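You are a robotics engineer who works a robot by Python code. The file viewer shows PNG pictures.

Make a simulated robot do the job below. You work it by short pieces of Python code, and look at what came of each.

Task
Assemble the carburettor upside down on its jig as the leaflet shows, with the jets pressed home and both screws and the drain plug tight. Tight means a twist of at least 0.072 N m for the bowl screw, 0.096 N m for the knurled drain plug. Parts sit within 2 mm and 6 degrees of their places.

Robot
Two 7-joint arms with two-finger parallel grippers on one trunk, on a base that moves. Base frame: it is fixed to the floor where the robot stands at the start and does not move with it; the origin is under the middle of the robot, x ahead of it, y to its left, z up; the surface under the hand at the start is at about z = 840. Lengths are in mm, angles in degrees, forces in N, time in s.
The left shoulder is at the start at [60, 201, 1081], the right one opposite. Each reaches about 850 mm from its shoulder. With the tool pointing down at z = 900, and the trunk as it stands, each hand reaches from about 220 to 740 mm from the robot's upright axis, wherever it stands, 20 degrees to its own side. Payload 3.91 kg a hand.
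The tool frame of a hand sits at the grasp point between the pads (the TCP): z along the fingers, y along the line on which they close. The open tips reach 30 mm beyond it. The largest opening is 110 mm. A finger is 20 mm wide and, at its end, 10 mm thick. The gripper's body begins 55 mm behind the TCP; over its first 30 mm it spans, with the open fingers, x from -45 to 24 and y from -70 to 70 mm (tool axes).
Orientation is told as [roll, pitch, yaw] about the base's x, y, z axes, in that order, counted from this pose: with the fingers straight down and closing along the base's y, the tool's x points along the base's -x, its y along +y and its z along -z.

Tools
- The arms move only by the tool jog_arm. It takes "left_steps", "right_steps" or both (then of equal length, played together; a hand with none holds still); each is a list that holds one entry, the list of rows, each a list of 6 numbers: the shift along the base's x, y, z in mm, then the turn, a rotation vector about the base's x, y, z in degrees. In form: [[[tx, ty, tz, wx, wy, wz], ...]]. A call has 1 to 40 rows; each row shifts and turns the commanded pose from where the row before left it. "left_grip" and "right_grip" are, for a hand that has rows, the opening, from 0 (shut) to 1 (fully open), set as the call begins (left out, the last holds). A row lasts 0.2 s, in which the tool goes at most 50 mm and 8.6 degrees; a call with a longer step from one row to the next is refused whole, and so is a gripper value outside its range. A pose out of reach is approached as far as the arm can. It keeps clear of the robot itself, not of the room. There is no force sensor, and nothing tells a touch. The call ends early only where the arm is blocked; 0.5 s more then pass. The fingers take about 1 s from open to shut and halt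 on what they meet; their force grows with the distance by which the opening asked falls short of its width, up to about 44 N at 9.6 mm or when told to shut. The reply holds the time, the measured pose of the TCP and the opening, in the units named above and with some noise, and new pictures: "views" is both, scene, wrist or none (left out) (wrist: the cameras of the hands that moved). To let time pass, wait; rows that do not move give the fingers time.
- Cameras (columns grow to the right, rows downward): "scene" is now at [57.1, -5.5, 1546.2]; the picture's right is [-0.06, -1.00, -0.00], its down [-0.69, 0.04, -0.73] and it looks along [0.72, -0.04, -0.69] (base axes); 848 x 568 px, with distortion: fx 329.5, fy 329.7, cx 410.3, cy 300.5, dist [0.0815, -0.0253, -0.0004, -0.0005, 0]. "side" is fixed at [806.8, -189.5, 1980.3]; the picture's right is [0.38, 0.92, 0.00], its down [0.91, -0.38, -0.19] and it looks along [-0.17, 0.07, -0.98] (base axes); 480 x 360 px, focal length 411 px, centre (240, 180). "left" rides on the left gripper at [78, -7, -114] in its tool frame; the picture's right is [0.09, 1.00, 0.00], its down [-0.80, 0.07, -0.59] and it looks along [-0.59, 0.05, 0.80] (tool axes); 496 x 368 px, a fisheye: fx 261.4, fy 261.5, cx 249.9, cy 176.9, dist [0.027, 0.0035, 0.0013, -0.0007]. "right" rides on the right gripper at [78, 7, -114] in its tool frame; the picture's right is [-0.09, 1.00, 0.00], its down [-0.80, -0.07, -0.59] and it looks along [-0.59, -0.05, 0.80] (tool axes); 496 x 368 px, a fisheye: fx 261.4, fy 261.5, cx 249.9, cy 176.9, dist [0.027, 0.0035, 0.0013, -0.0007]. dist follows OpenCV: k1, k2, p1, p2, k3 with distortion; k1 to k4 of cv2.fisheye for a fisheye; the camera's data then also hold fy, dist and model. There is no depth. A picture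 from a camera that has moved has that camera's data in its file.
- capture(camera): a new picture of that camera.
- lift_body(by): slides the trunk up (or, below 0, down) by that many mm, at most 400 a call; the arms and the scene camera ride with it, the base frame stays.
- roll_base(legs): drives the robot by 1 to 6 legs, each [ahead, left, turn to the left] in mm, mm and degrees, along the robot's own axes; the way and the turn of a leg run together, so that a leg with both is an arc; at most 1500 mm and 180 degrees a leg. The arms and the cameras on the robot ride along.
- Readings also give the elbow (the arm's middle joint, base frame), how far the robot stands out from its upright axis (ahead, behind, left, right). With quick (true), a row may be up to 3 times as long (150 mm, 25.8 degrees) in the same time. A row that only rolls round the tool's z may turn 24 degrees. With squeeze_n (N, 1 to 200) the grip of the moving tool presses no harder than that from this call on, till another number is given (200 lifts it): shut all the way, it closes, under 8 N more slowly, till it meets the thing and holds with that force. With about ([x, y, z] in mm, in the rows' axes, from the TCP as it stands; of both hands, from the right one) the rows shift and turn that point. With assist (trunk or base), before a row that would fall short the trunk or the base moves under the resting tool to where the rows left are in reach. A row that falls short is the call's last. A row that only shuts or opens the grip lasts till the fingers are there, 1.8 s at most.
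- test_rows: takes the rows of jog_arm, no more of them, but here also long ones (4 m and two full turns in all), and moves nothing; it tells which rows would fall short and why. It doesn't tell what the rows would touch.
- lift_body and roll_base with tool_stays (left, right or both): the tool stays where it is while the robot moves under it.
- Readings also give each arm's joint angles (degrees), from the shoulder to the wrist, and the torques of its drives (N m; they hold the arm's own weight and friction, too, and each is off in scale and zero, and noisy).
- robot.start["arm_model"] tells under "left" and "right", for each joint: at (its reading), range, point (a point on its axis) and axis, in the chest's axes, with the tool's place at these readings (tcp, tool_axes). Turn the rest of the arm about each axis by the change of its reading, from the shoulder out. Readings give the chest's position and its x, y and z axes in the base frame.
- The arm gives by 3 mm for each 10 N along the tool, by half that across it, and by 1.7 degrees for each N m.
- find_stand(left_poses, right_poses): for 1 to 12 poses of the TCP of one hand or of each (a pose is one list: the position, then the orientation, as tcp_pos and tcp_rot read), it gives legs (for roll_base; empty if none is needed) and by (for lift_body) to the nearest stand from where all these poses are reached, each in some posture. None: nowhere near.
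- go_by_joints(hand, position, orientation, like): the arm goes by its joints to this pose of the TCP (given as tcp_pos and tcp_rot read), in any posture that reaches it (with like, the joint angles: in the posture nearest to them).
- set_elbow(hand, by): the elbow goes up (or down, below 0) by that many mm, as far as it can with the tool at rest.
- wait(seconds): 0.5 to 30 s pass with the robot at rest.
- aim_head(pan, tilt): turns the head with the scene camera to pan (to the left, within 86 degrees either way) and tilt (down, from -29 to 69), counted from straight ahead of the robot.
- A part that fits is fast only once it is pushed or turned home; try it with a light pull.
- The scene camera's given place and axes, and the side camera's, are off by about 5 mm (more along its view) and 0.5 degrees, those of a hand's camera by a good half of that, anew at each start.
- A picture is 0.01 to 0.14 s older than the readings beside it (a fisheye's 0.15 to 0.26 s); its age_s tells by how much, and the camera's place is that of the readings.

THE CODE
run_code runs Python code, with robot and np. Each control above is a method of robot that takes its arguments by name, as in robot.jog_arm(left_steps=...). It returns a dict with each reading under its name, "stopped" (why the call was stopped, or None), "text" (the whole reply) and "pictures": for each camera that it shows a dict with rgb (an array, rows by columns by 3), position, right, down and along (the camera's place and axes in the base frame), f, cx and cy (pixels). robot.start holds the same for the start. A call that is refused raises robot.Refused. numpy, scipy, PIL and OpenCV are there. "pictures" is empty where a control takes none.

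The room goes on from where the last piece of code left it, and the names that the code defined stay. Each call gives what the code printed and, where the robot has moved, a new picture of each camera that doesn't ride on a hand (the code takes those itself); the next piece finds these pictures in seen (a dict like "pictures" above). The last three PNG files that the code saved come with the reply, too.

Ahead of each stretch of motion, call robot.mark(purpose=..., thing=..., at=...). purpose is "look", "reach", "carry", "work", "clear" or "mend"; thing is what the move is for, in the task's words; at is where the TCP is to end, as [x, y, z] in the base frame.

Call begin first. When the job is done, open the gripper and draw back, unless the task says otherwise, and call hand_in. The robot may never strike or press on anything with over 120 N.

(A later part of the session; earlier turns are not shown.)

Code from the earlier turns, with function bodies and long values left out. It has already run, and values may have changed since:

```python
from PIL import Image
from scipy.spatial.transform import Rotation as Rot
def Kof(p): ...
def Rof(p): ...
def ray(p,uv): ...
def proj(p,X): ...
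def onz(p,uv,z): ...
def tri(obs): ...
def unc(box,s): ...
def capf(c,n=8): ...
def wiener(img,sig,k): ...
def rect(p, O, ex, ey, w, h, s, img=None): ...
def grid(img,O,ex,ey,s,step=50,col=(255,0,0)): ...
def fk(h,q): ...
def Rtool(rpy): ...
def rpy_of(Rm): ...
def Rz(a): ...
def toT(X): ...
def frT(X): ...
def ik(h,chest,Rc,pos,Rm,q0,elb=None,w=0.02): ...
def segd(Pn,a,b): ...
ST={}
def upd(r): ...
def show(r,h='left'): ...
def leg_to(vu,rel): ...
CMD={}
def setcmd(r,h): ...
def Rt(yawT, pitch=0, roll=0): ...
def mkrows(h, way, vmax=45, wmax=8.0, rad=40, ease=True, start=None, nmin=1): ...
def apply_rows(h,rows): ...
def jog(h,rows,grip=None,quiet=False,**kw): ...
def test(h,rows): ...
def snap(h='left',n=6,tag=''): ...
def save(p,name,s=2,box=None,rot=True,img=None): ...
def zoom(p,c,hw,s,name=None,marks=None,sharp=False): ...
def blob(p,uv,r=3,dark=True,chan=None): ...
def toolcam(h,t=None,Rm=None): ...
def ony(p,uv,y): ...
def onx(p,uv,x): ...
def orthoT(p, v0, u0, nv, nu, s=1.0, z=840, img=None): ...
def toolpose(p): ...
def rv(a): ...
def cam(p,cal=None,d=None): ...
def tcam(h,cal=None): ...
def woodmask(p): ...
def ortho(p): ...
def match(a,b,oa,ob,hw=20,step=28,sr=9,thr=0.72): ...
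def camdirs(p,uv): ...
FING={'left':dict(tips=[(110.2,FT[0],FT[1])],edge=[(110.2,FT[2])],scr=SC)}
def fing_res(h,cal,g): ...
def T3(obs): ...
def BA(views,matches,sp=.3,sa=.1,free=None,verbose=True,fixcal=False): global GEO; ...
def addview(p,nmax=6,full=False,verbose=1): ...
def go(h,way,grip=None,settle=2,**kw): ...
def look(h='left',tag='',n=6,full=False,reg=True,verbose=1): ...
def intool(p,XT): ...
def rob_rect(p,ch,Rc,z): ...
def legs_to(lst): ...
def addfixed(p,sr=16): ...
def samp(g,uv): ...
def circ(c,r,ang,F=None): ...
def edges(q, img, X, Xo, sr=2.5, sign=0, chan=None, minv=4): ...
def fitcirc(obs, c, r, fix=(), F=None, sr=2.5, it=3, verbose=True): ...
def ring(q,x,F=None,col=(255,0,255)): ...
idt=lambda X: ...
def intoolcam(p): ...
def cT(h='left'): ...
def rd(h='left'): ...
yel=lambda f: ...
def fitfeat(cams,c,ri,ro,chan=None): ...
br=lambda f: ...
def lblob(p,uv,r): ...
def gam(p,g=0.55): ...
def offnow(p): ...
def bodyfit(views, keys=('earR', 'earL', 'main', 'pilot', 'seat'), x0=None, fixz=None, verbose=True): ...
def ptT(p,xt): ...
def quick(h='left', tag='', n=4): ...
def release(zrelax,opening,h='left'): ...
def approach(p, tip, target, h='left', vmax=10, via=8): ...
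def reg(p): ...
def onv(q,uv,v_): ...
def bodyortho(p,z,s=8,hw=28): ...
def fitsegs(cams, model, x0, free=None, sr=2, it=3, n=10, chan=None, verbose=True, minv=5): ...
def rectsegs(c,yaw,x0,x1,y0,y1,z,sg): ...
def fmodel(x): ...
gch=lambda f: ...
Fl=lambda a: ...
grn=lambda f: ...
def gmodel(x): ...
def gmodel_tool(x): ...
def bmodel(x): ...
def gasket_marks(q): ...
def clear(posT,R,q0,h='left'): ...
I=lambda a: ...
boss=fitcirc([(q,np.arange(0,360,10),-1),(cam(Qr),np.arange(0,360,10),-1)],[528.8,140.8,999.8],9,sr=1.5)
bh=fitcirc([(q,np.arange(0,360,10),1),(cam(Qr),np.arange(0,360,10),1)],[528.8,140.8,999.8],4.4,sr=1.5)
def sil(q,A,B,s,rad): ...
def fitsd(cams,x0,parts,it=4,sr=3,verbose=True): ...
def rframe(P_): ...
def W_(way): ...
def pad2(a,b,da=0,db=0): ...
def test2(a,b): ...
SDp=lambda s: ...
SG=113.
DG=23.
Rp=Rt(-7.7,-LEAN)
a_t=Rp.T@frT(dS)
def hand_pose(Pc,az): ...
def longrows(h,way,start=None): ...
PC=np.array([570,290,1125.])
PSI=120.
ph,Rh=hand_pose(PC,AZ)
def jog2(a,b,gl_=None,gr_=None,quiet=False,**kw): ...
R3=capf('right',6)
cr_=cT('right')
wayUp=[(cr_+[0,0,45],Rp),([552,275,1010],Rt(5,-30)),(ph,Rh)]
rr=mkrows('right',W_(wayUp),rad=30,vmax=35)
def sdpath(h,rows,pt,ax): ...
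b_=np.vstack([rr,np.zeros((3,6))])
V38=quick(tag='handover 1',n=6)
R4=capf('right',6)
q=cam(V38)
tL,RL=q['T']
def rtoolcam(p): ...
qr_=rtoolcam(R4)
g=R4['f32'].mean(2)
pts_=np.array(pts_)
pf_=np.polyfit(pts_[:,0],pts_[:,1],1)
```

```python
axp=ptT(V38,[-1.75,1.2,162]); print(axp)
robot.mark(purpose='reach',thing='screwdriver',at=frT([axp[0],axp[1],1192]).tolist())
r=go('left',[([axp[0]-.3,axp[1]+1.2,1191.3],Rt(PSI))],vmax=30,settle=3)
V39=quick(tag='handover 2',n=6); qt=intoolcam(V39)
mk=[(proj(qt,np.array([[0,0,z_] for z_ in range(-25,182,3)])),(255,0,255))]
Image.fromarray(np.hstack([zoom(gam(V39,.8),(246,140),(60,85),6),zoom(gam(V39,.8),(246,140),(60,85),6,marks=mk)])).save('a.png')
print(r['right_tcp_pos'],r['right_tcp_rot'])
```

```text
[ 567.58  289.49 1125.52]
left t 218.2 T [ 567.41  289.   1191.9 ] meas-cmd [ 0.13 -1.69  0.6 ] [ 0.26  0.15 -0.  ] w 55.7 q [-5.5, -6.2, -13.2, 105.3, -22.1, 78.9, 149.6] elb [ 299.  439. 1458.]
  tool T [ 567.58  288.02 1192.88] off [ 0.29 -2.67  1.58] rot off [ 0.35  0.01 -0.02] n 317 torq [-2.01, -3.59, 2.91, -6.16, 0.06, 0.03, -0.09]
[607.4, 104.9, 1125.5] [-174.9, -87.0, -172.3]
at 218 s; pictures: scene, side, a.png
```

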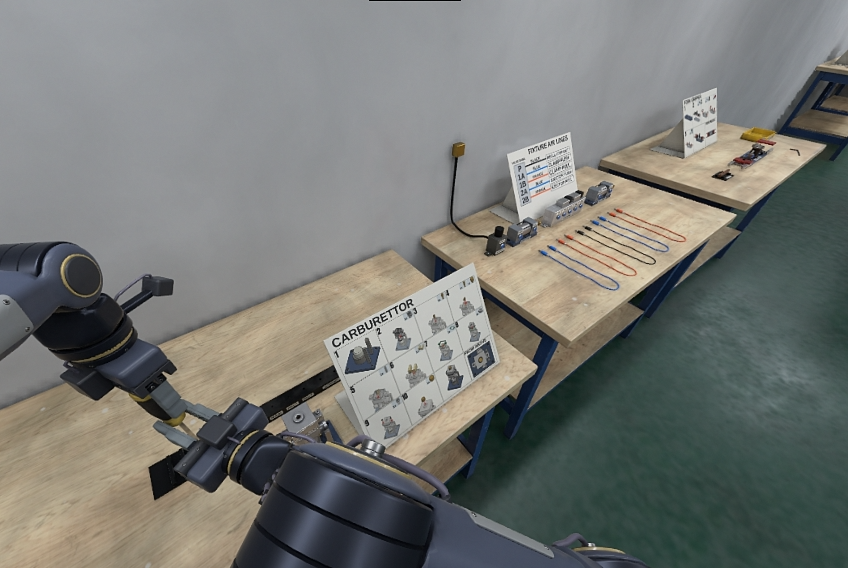

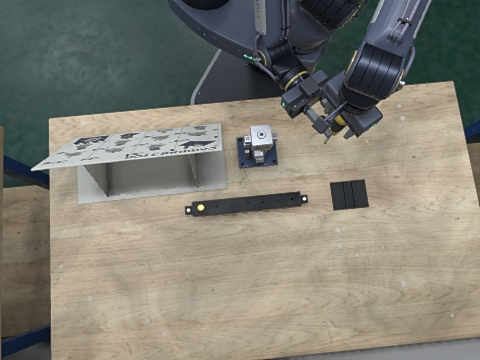

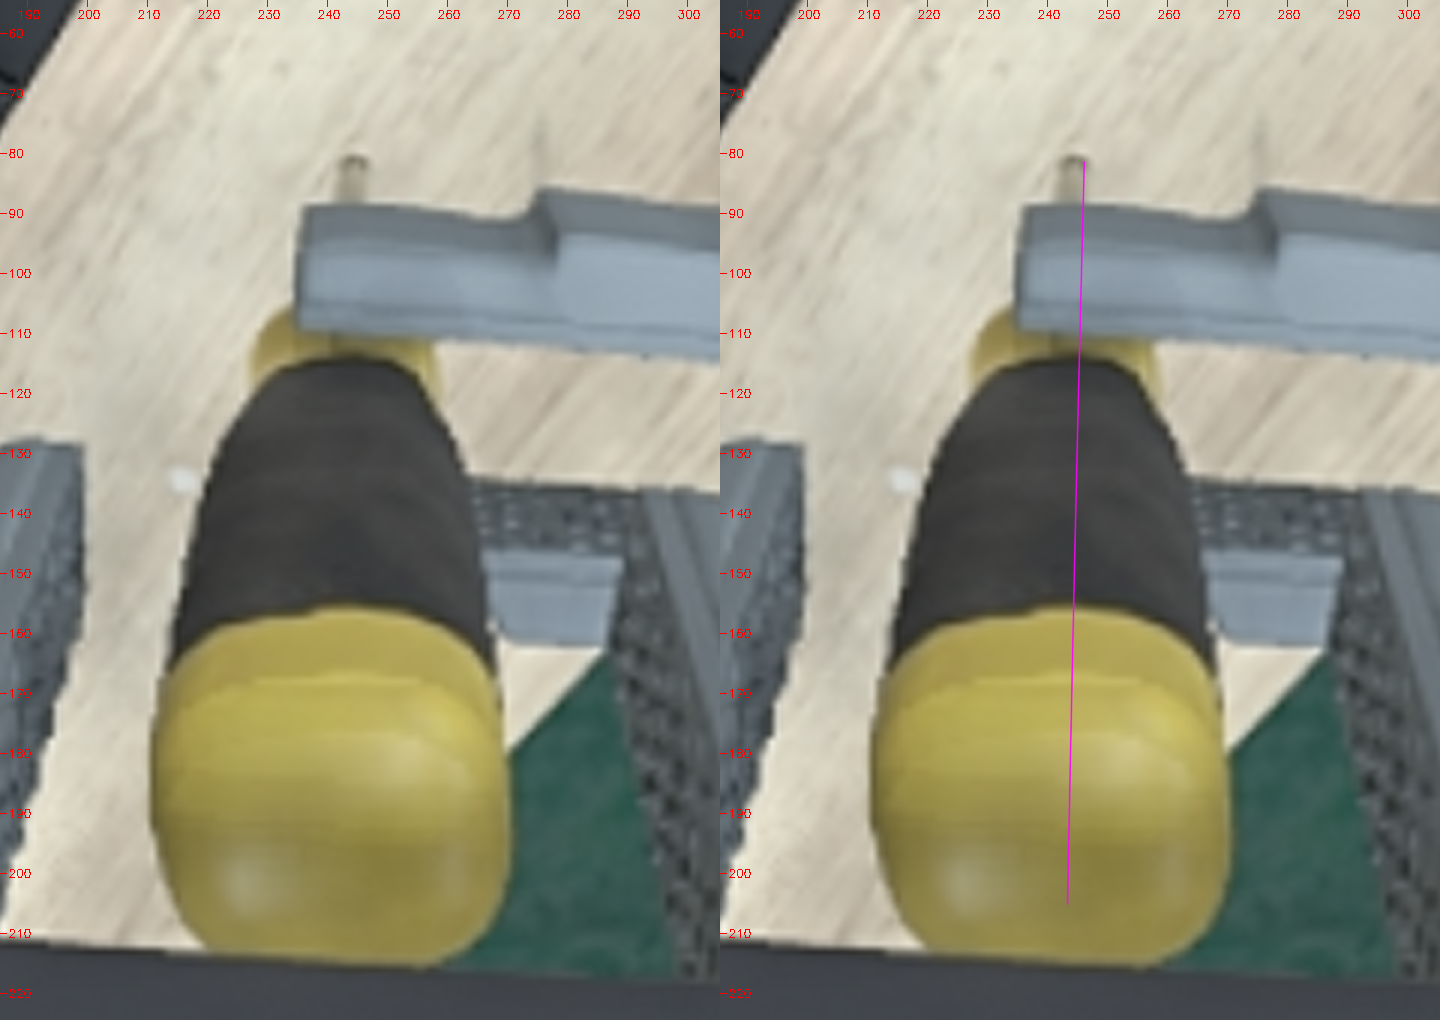

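```python
for uv in [(240,109.6),(268,111.6),(270,146.2),(287,147.4)]: print(uv,onz(qt,uv,57))
print('tip end',onz(qt,(244.4,80.3),178),onz(qt,(244.4,80.3),175))
print('shaft',onz(qt,(244.1,87),165))
for (a,b,z_) in [((214.3,160),(267.5,163),5),((218.5,140),(264.3,143),28)]: print(z_,onz(qt,a,z_),onz(qt,b,z_))
# triangulate the corner of the right fingertip between the two views
print(T3([(V38,(239.7,76.7)),(V39,(234.7,109.2))]))
zoom(gam(V39,.9),(244,88),(12,12),30,'a.png',marks=[ring(qt,[-0.6,-1.9,177,2.8],F=I)])
```

```text
(240, 109.6) [13.02 -4.59 57.  ]
(268, 111.6) [13.28 14.84 57.  ]
(270, 146.2) [-14.11  19.78  57.  ]
(287, 147.4) [-13.91  32.7   57.  ]
tip end [  1.41  -2.16 178.  ] [  2.22  -2.19 175.  ]
shaft [ -2.69  -1.98 165.  ]
5 [  3.81 -16.39   5.  ] [ 4.32 12.27  5.  ]
28 [  3.65 -16.31  28.  ] [ 3.91 11.79 28.  ]
(array([ 581.31,  282.09, 1133.96]), array([ 0.45,  0.07, -0.67, -0.1 ]))
at 218 s; pictures: a.png
```

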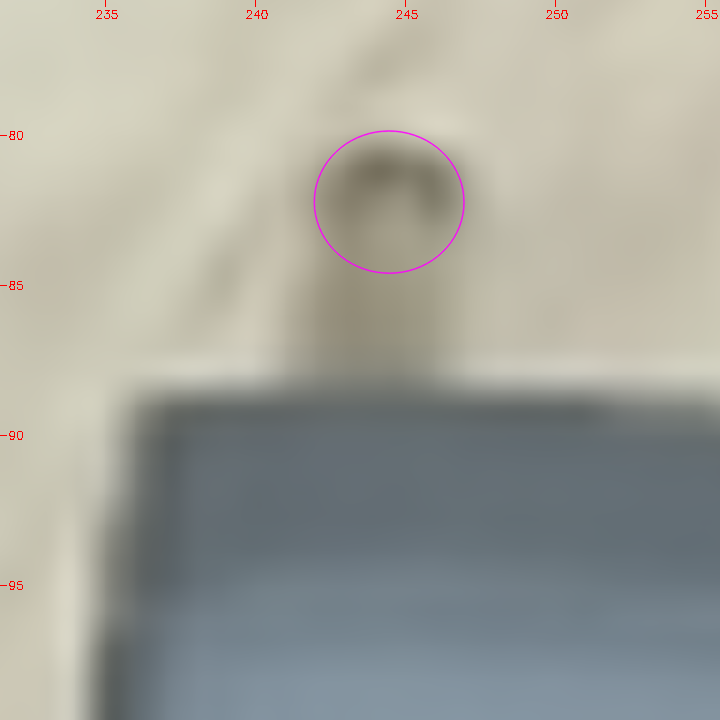

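```python
c=cT()
r=go('left',[(c+[1.5,1.45,0],None)],settle=2,grip=40)
Q=snap('left',4); qt=intoolcam(Q)
zoom(gam(Q,.8),(246,140),(60,85),6,'a.png',marks=mk)
ed=edges(qt,qt['f32'],np.array([[4,-14.3,z_] for z_ in range(5,28,3)]),np.array([[4,-15,z_] for z_ in range(5,28,3)]),4,1)[0]
ed2=edges(qt,qt['f32'],np.array([[4,14.3,z_] for z_ in range(5,28,3)]),np.array([[4,15,z_] for z_ in range(5,28,3)]),4,1)[0]
print(onx(qt,ed,4)[:,1],onx(qt,ed2,4)[:,1])
```

```text
left t 218.9 T [ 568.14  290.69 1191.8 ] meas-cmd [-0.64 -1.45  0.5 ] [ 0.26  0.15 -0.  ] w 39.9 q [-5.3, -6.2, -13.4, 105.1, -22.0, 78.9, 149.1] elb [ 300.  437. 1459.]
Traceback (most recent call last):
  File "code133", line 7, in <module>
    print(onx(qt,ed,4)[:,1],onx(qt,ed2,4)[:,1])
          ~~~~~~~~~~~~^^^^^
IndexError: too many indices for array: array is 1-dimensional, but 2 were indexed
at 219 s; pictures: scene, side, a.png
```

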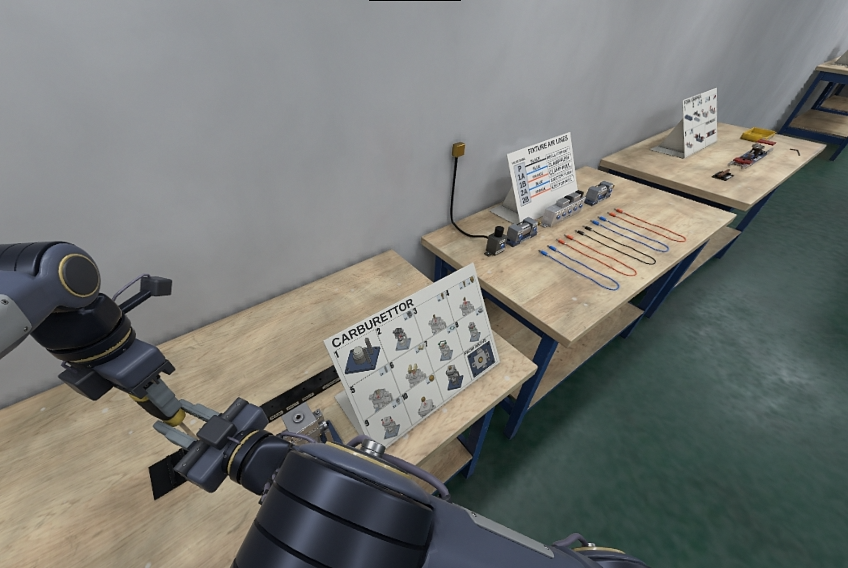

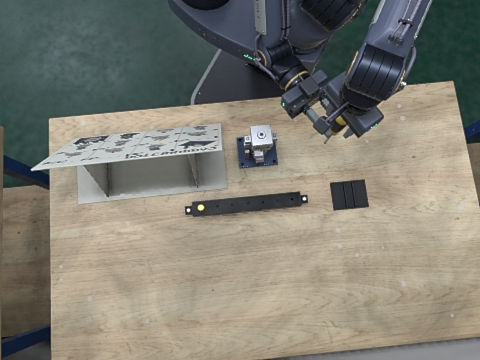

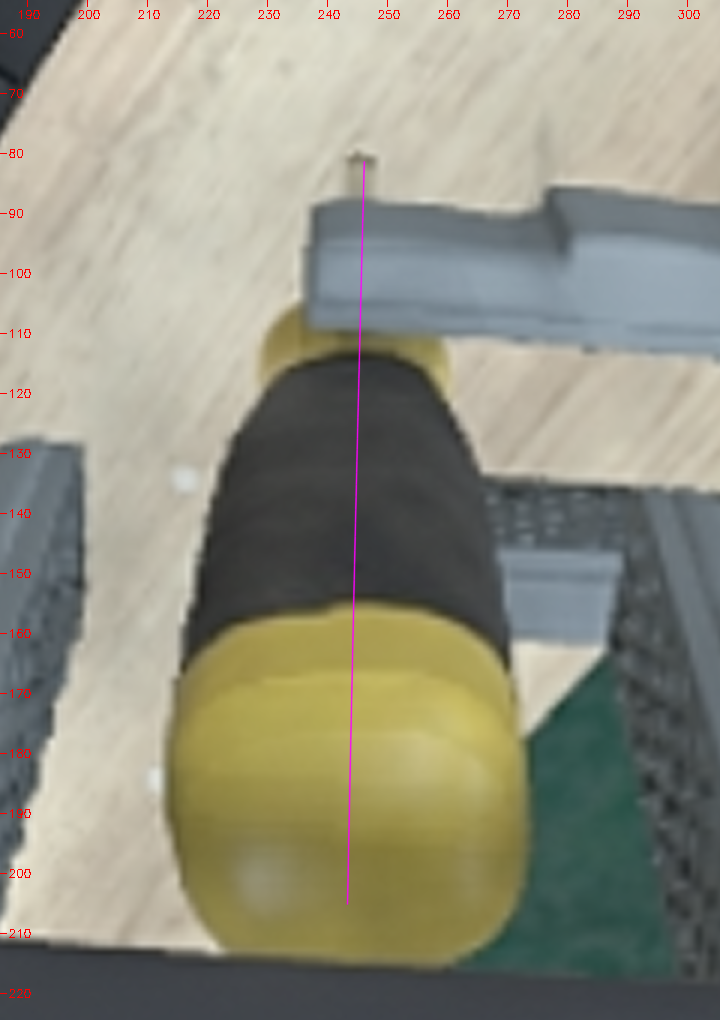

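```python
r=jog('left',np.zeros((1,6)),grip=0)
HL=(CMD['left'][0].copy(),CMD['left'][1].copy()); HR=(CMD['right'][0].copy(),CMD['right'][1].copy())
if 22<r['left_gripper_width']<36:
    Qa=snap('left',4); Ra=capf('right',4)
    robot.mark(purpose='clear',thing='screwdriver',at=frT([430,20,1150]).tolist())
    r=jog('right',np.zeros((1,6)),grip=54)
    r=jog('right',np.zeros((1,6)),quiet=True)
    G11=quick(tag='driver in left',n=6); Rb=capf('right',6)
    Image.fromarray(np.hstack([zoom(gam(p,.8),(246,140),(60,85),6,marks=mk) for p in (Qa,G11)])).save('a.png')
    Image.fromarray(np.hstack([zoom(p,(248,110),(60,110),4) for p in (Ra,Rb)])).save('b.png')
```

```text
left t 219.5 T [ 568.25  291.04 1191.7 ] meas-cmd [-0.54 -1.1   0.4 ] [ 0.26  0.15 -0.  ] w 28.8 q [-5.3, -6.1, -13.5, 105.0, -21.9, 78.9, 149.0] elb [ 300.  437. 1459.]
right t 220.5 T [ 549.62  279.13 1125.8 ] meas-cmd [-0.49  0.62  2.02] [-0.16 -0.03 -0.21] w 54.3 q [-83.4, 65.8, -25.8, 108.3, 3.3, -64.3, 14.4] elb [ 200.  163. 1380.]
  tool T [ 568.93  289.85 1192.68] off [ 0.14 -2.29  1.38] rot off [ 0.29  0.12 -0.01] n 344 torq [-2.0, -3.43, 2.8, -6.25, 0.08, -0.02, -0.09]
at 221 s; pictures: scene, side, a.png, b.png
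```

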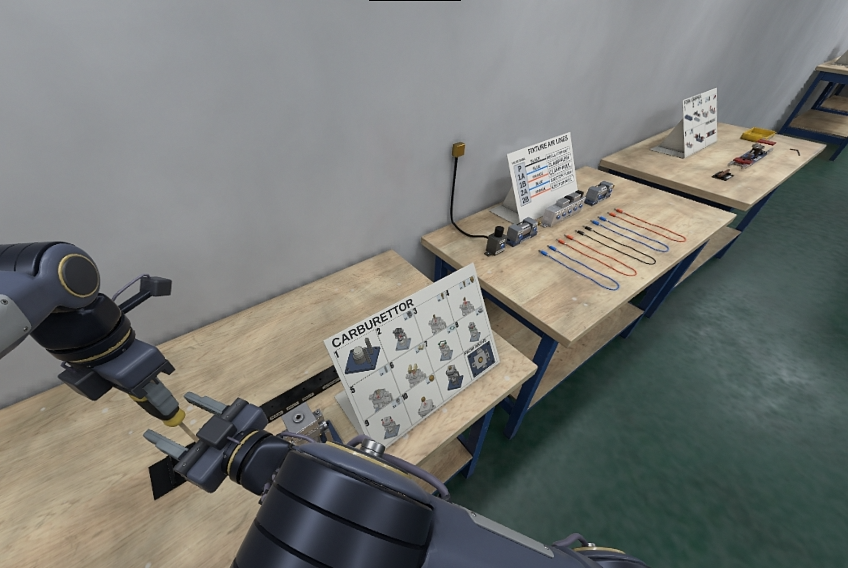

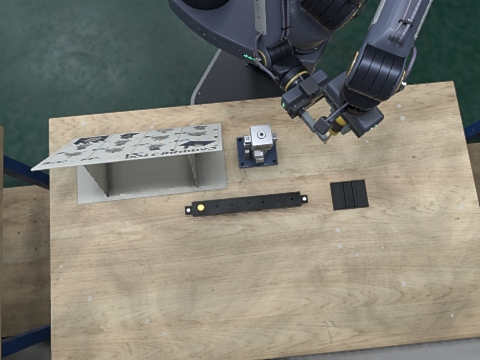

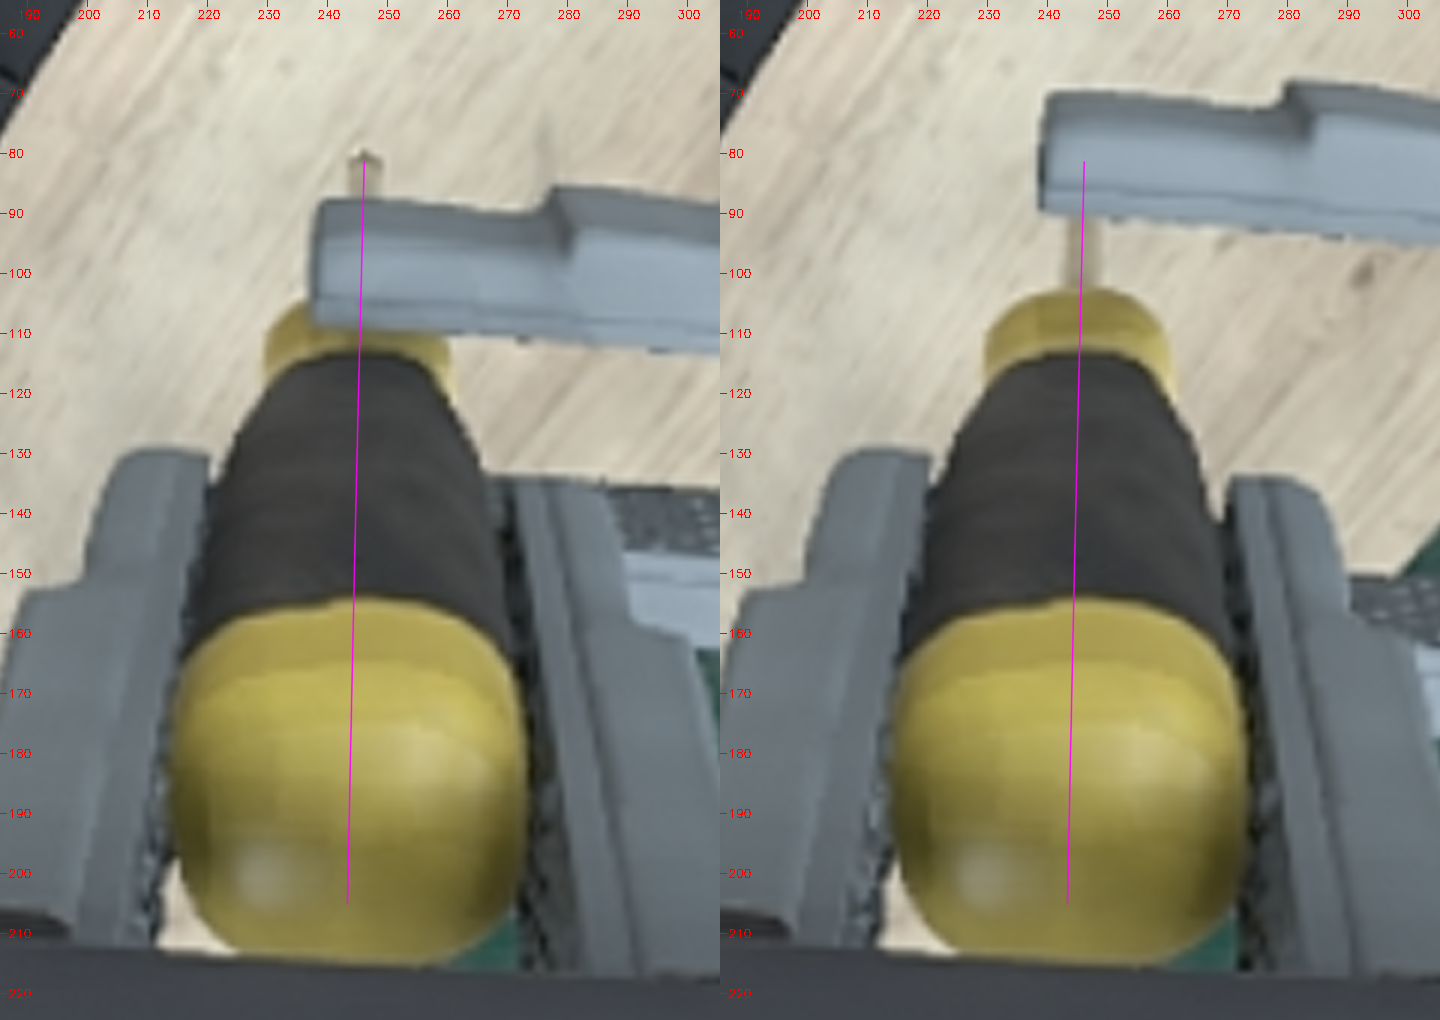

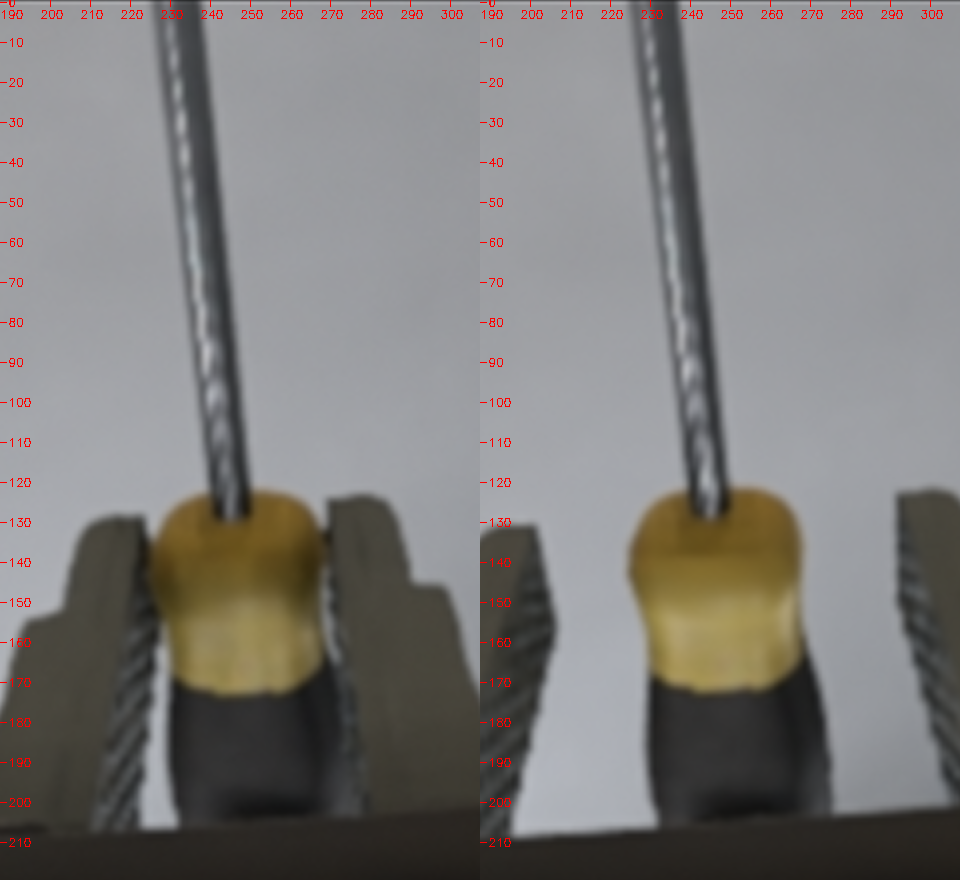

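```python
zr=toT(Rh[:,2]); cr_=cT('right'); cl=cT()
PARK=(np.array([410,-20,1175.]),Rt(15,-50))
wayR=[(cr_-zr*45,Rh),([465,150,1160],None),PARK]
rr=mkrows('right',W_(wayR),rad=25,vmax=40)
rl=mkrows('left',W_([([528.3,177.3,1190],None),([528.3,177.3,1171],Rt(PSI))]),rad=20,vmax=35)
a_,b_=pad2(rl,rr,5,0); t_=test2(a_,b_)
PL=toT(CMD['left'][0]+np.cumsum(a_[:,:3],0))
print(np.c_[PL,sdpath('right',b_,np.array([0,0,33]),a_t*0)[:,[3,4,5,9,10,11]]].round(0))
# may a roll row carry a small shift?
zt_=CMD['left'][1][:,2]
for row in ([0,0,0,*(zt_*20)],[.3,.2,-.1,*(zt_*20)]):
    try: print(robot.test_rows(left_steps=[[[float(x) for x in row]]])['text'])
    except Exception as e: print('E',e)
```

```text
11 every row is in reach
[[ 569.  292. 1191.  561.  285. 1124.  438.  214. 1032.]
 [ 569.  292. 1191.  535.  259. 1127.  408.  189. 1039.]
 [ 569.  292. 1191.  521.  227. 1135.  385.  157. 1061.]
 [ 569.  292. 1191.  507.  193. 1144.  363.  126. 1084.]
 [ 569.  292. 1191.  493.  159. 1151.  343.   94. 1106.]
 [ 563.  276. 1191.  481.  123. 1152.  326.   61. 1123.]
 [ 552.  245. 1191.  469.   87. 1152.  310.   29. 1139.]
 [ 542.  215. 1190.  457.   50. 1153.  295.   -3. 1155.]
 [ 531.  185. 1190.  444.   14. 1153.  282.  -34. 1171.]
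 [ 528.  177. 1177.  437.   -6. 1154.  275.  -51. 1180.]
 [ 528.  177. 1171.  434.  -13. 1154.  273.  -57. 1183.]]
every row is in reach
every row is in reach
at 221 s; pictures: scene, side
```

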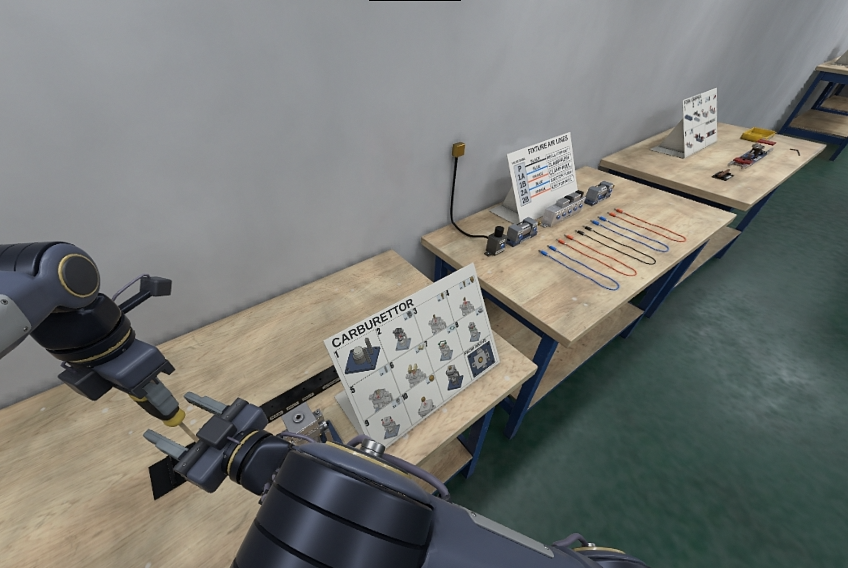

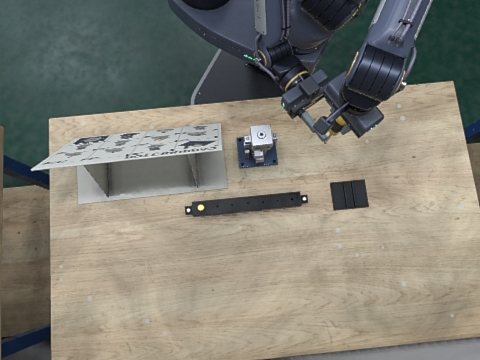

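```python
robot.mark(purpose='carry',thing='screwdriver',at=frT([528.5,175.2,1163]).tolist())
z3=np.zeros((3,6))
r=jog2(np.vstack([a_,z3]),np.vstack([b_,z3]))
V40=look(tag='driver over A',n=10); offnow(V40)
q=cam(V40); qt=intoolcam(V40)
TIP=np.array([0,0,182.5])
def dview(p,head,name=None,s=20,g=.8,hw=(15,20)):
    q=cam(p); qt=intoolcam(p)
    mk=[ring(q,[*head,4.3],col=(0,255,0)),ring(qt,[TIP[0],TIP[1],TIP[2]-5,2.8],F=I)]
    im=np.hstack([zoom(gam(p,g),(246,82),hw,s),zoom(gam(p,g),(246,82),hw,s,marks=mk)])
    if name: Image.fromarray(im).save(name)
    return im
HA=np.array([528.9,175.3,981.3])
dview(V40,HA,'a.png'); print(intool(V40,HA)); save(V40,'b.png',s=2)
```

```text
left t 225.1 T [ 529.26  176.3  1172.2 ] meas-cmd [ 0.96 -1.    1.2 ] [ 0.26  0.15 -0.  ] w 28.8 q [-13.3, 2.0, -2.6, 108.7, -20.5, 74.4, 170.4] elb [ 337.  409. 1462.]
right t 225.1 T [ 408.22  -19.65 1176.5 ] meas-cmd [-1.78  0.35  1.5 ] [0.06 0.02 0.17] w 54.3 q [-36.9, 2.0, -3.3, 130.7, -5.5, 10.5, -15.4] elb [ -10. -111. 1467.]
matches [144, 113, 60, 20, 45, 52]
  view driver over A dT [-0.34 -2.33  0.71] [ 0.02  0.04 -0.01] sd [0.13 0.14 0.13 0.02 0.02 0.01]
median res 0.79
tool T [ 527.77  173.55 1172.35] (read [ 528.11  175.88 1171.64] ) off [-0.53 -3.75  1.35] rot off [ 0.35  0.13 -0.02]
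[  0.28  -1.62 191.05]
at 225 s; pictures: scene, side, a.png, b.png
```

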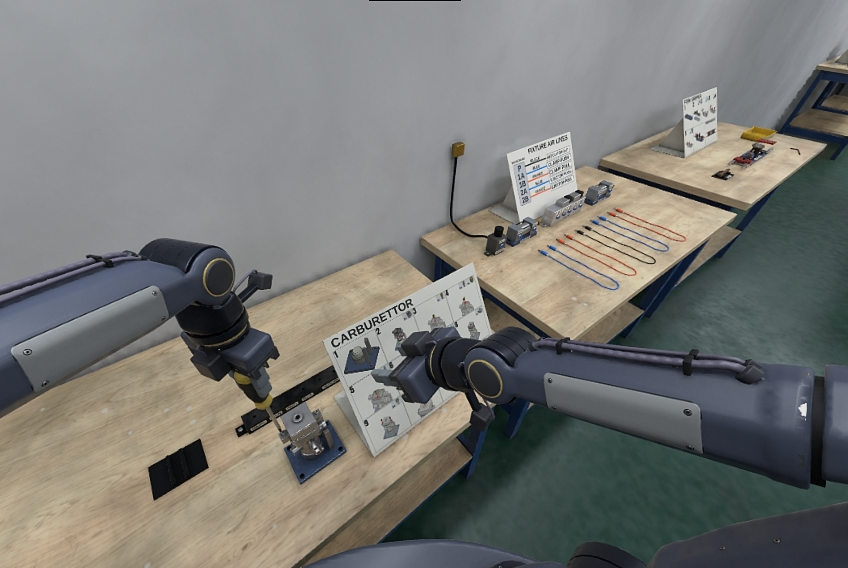

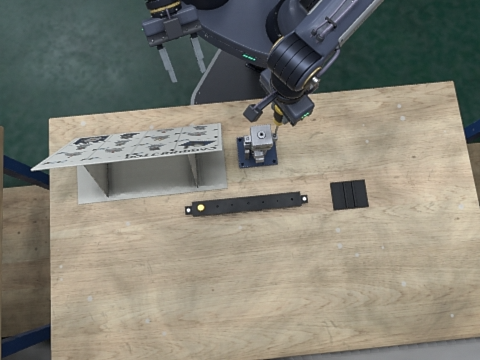

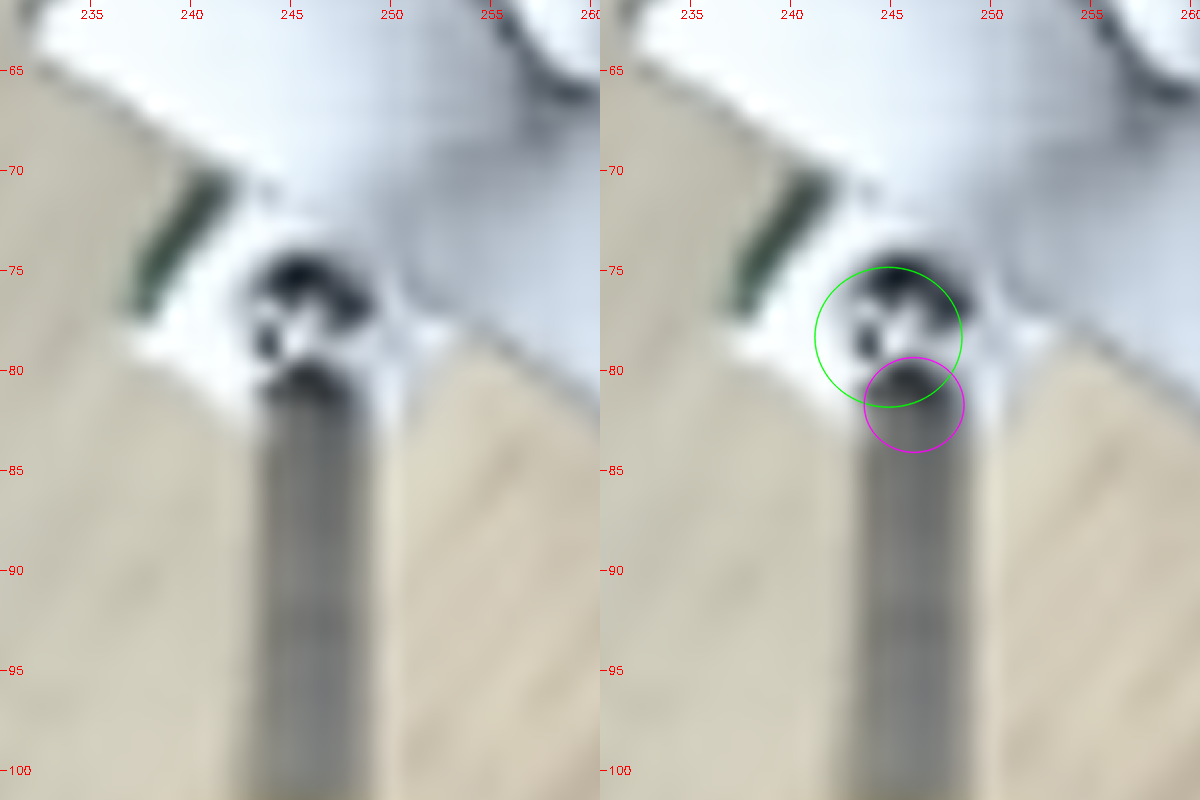

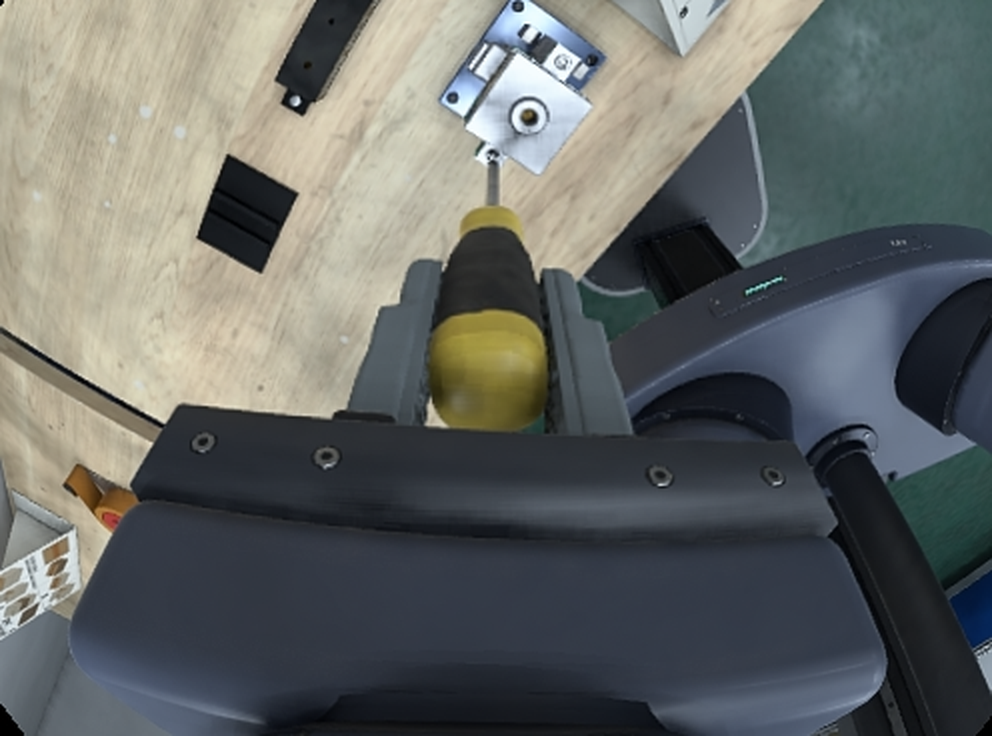

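```python
def bowlmarks(q,c=(528.73,140.6),yaw=0.4):
    segs=rectsegs(c,yaw,-25.4,25.4,-25.4,25.4,995.3,0)+rectsegs(c,yaw,-8,8,26,42,973.4,0)+rectsegs(c,yaw,-8,8,-42,-26,973.4,0)
    return [(proj(q,frT(np.linspace(s[0],s[1],8))),(255,0,255)) for s in segs]+[ring(q,boss),ring(q,bh)]
a1=zoom(V40,(266,55),(36,40),10); a2=zoom(V40,(266,55),(36,40),10,marks=bowlmarks(q))
Image.fromarray(np.hstack([a1,a2])).save('a.png')
print(fitcirc([(q,np.arange(0,360,10),1)],bh[:3],bh[3],fix='z',sr=2))
C7=capf('scene',12); zoom(C7,(292,422),(30,24),18,'b.png')
R5=capf('right',8); save(R5,'c.png',s=2)
```

```text
circle [ 528.21  140.17 1002.13    4.82] n [36] medres 0.10
[ 528.21  140.17 1002.13    4.82]
at 225 s; pictures: a.png, b.png, c.png
```

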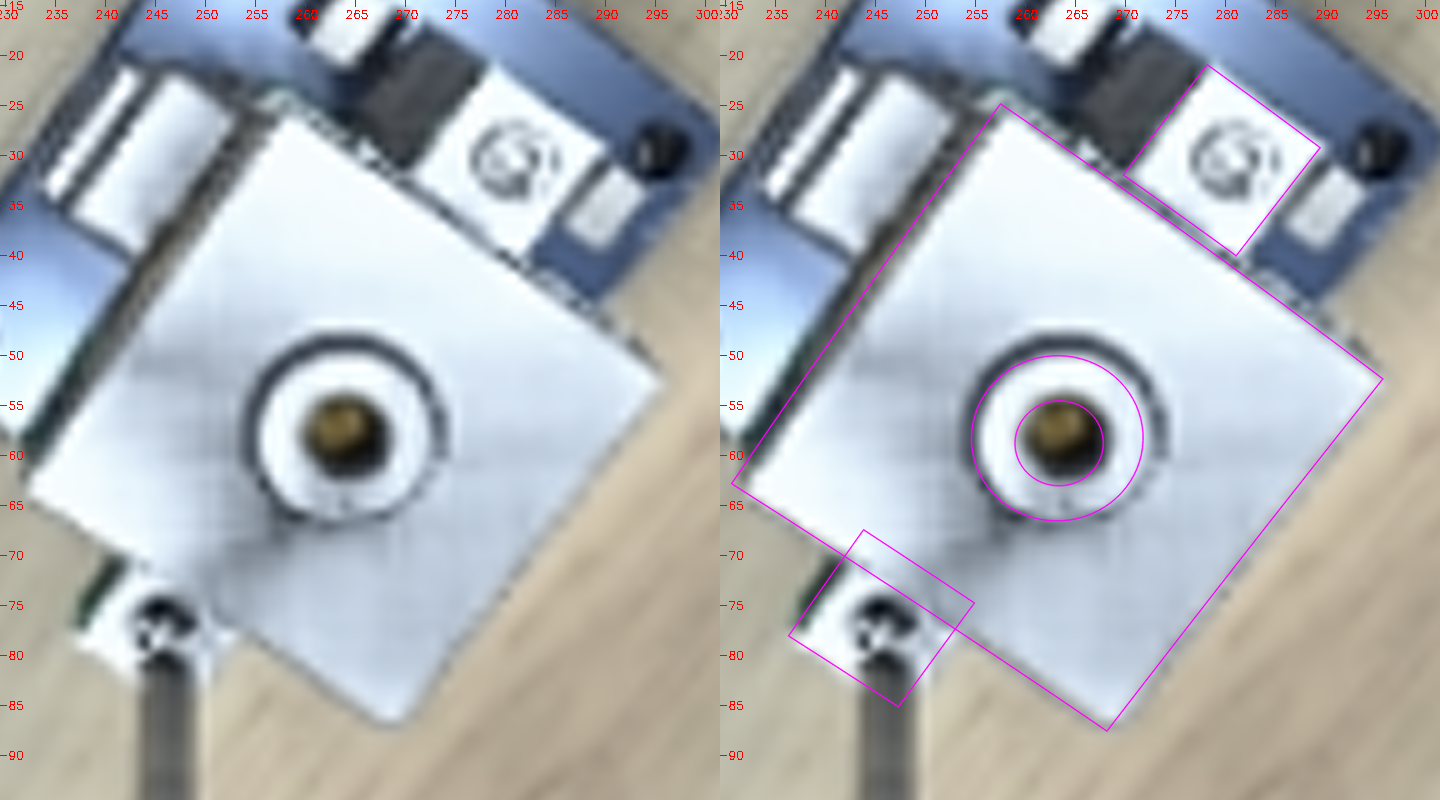

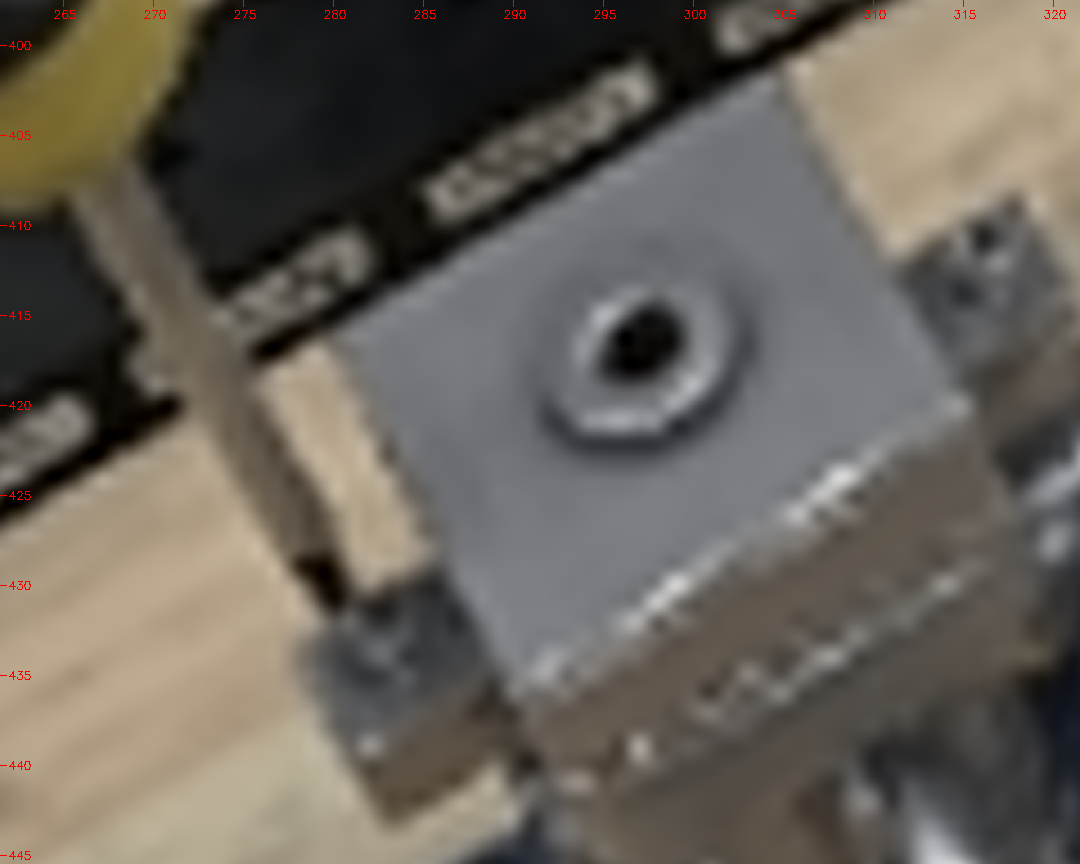

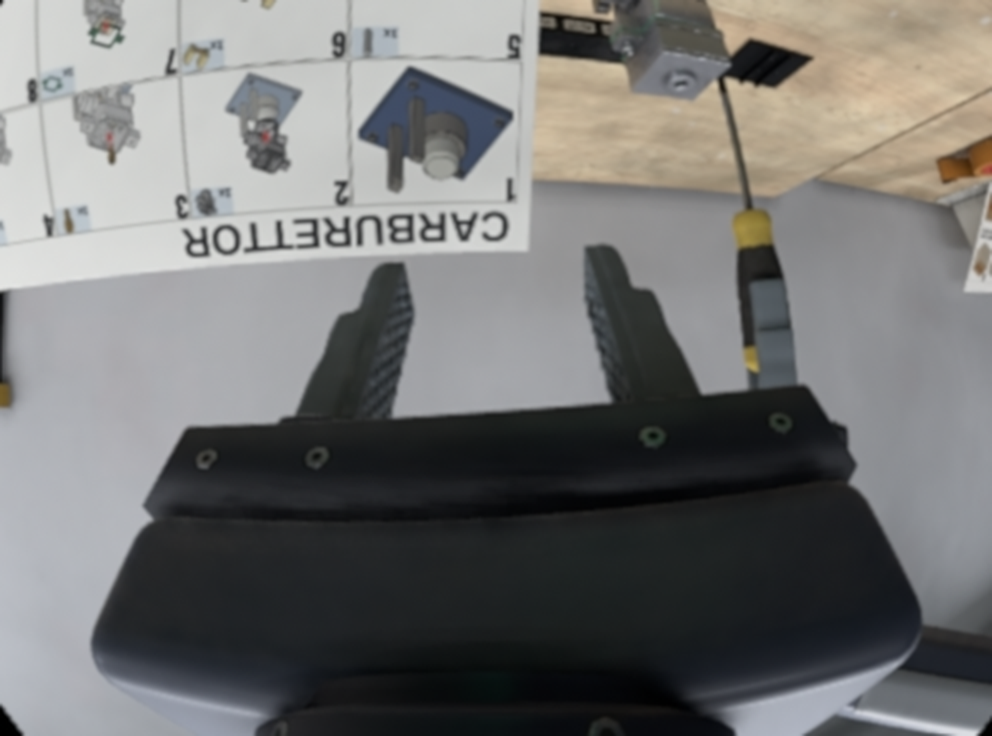

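```python
robot.mark(purpose='work',thing='bowl screw',at=frT([528.3,175,1158]).tolist())
c=cT()
r=go('left',[(c+[0.4,-0.3,-12],None)],vmax=3.5,ease=False,settle=3)
Q=quick(n=8)
HA=np.array([528.1,174.8,981.3])
dview(Q,HA,'a.png'); print(intool(Q,HA),ptT(Q,TIP))
C8=capf('scene',12); zoom(C8,(292,422),(30,24),18,'b.png')
```

```text
left t 226.6 T [ 527.12  176.79 1162.2 ] meas-cmd [-1.58 -0.21  3.2 ] [ 0.31  0.06 -0.  ] w 28.8 q [-12.9, 2.5, -2.8, 109.8, -20.8, 72.7, 170.5] elb [ 339.  405. 1462.]
  tool T [ 528.41  174.5  1163.53] off [-0.29 -2.5   4.53] rot off [ 0.38 -0.01 -0.01] n 417 torq [-1.75, -3.41, 1.9, -4.11, 0.09, -0.2, -0.11]
[  0.63   0.75 182.23] [528.43 175.72 981.03]
at 227 s; pictures: scene, side, a.png, b.png
```

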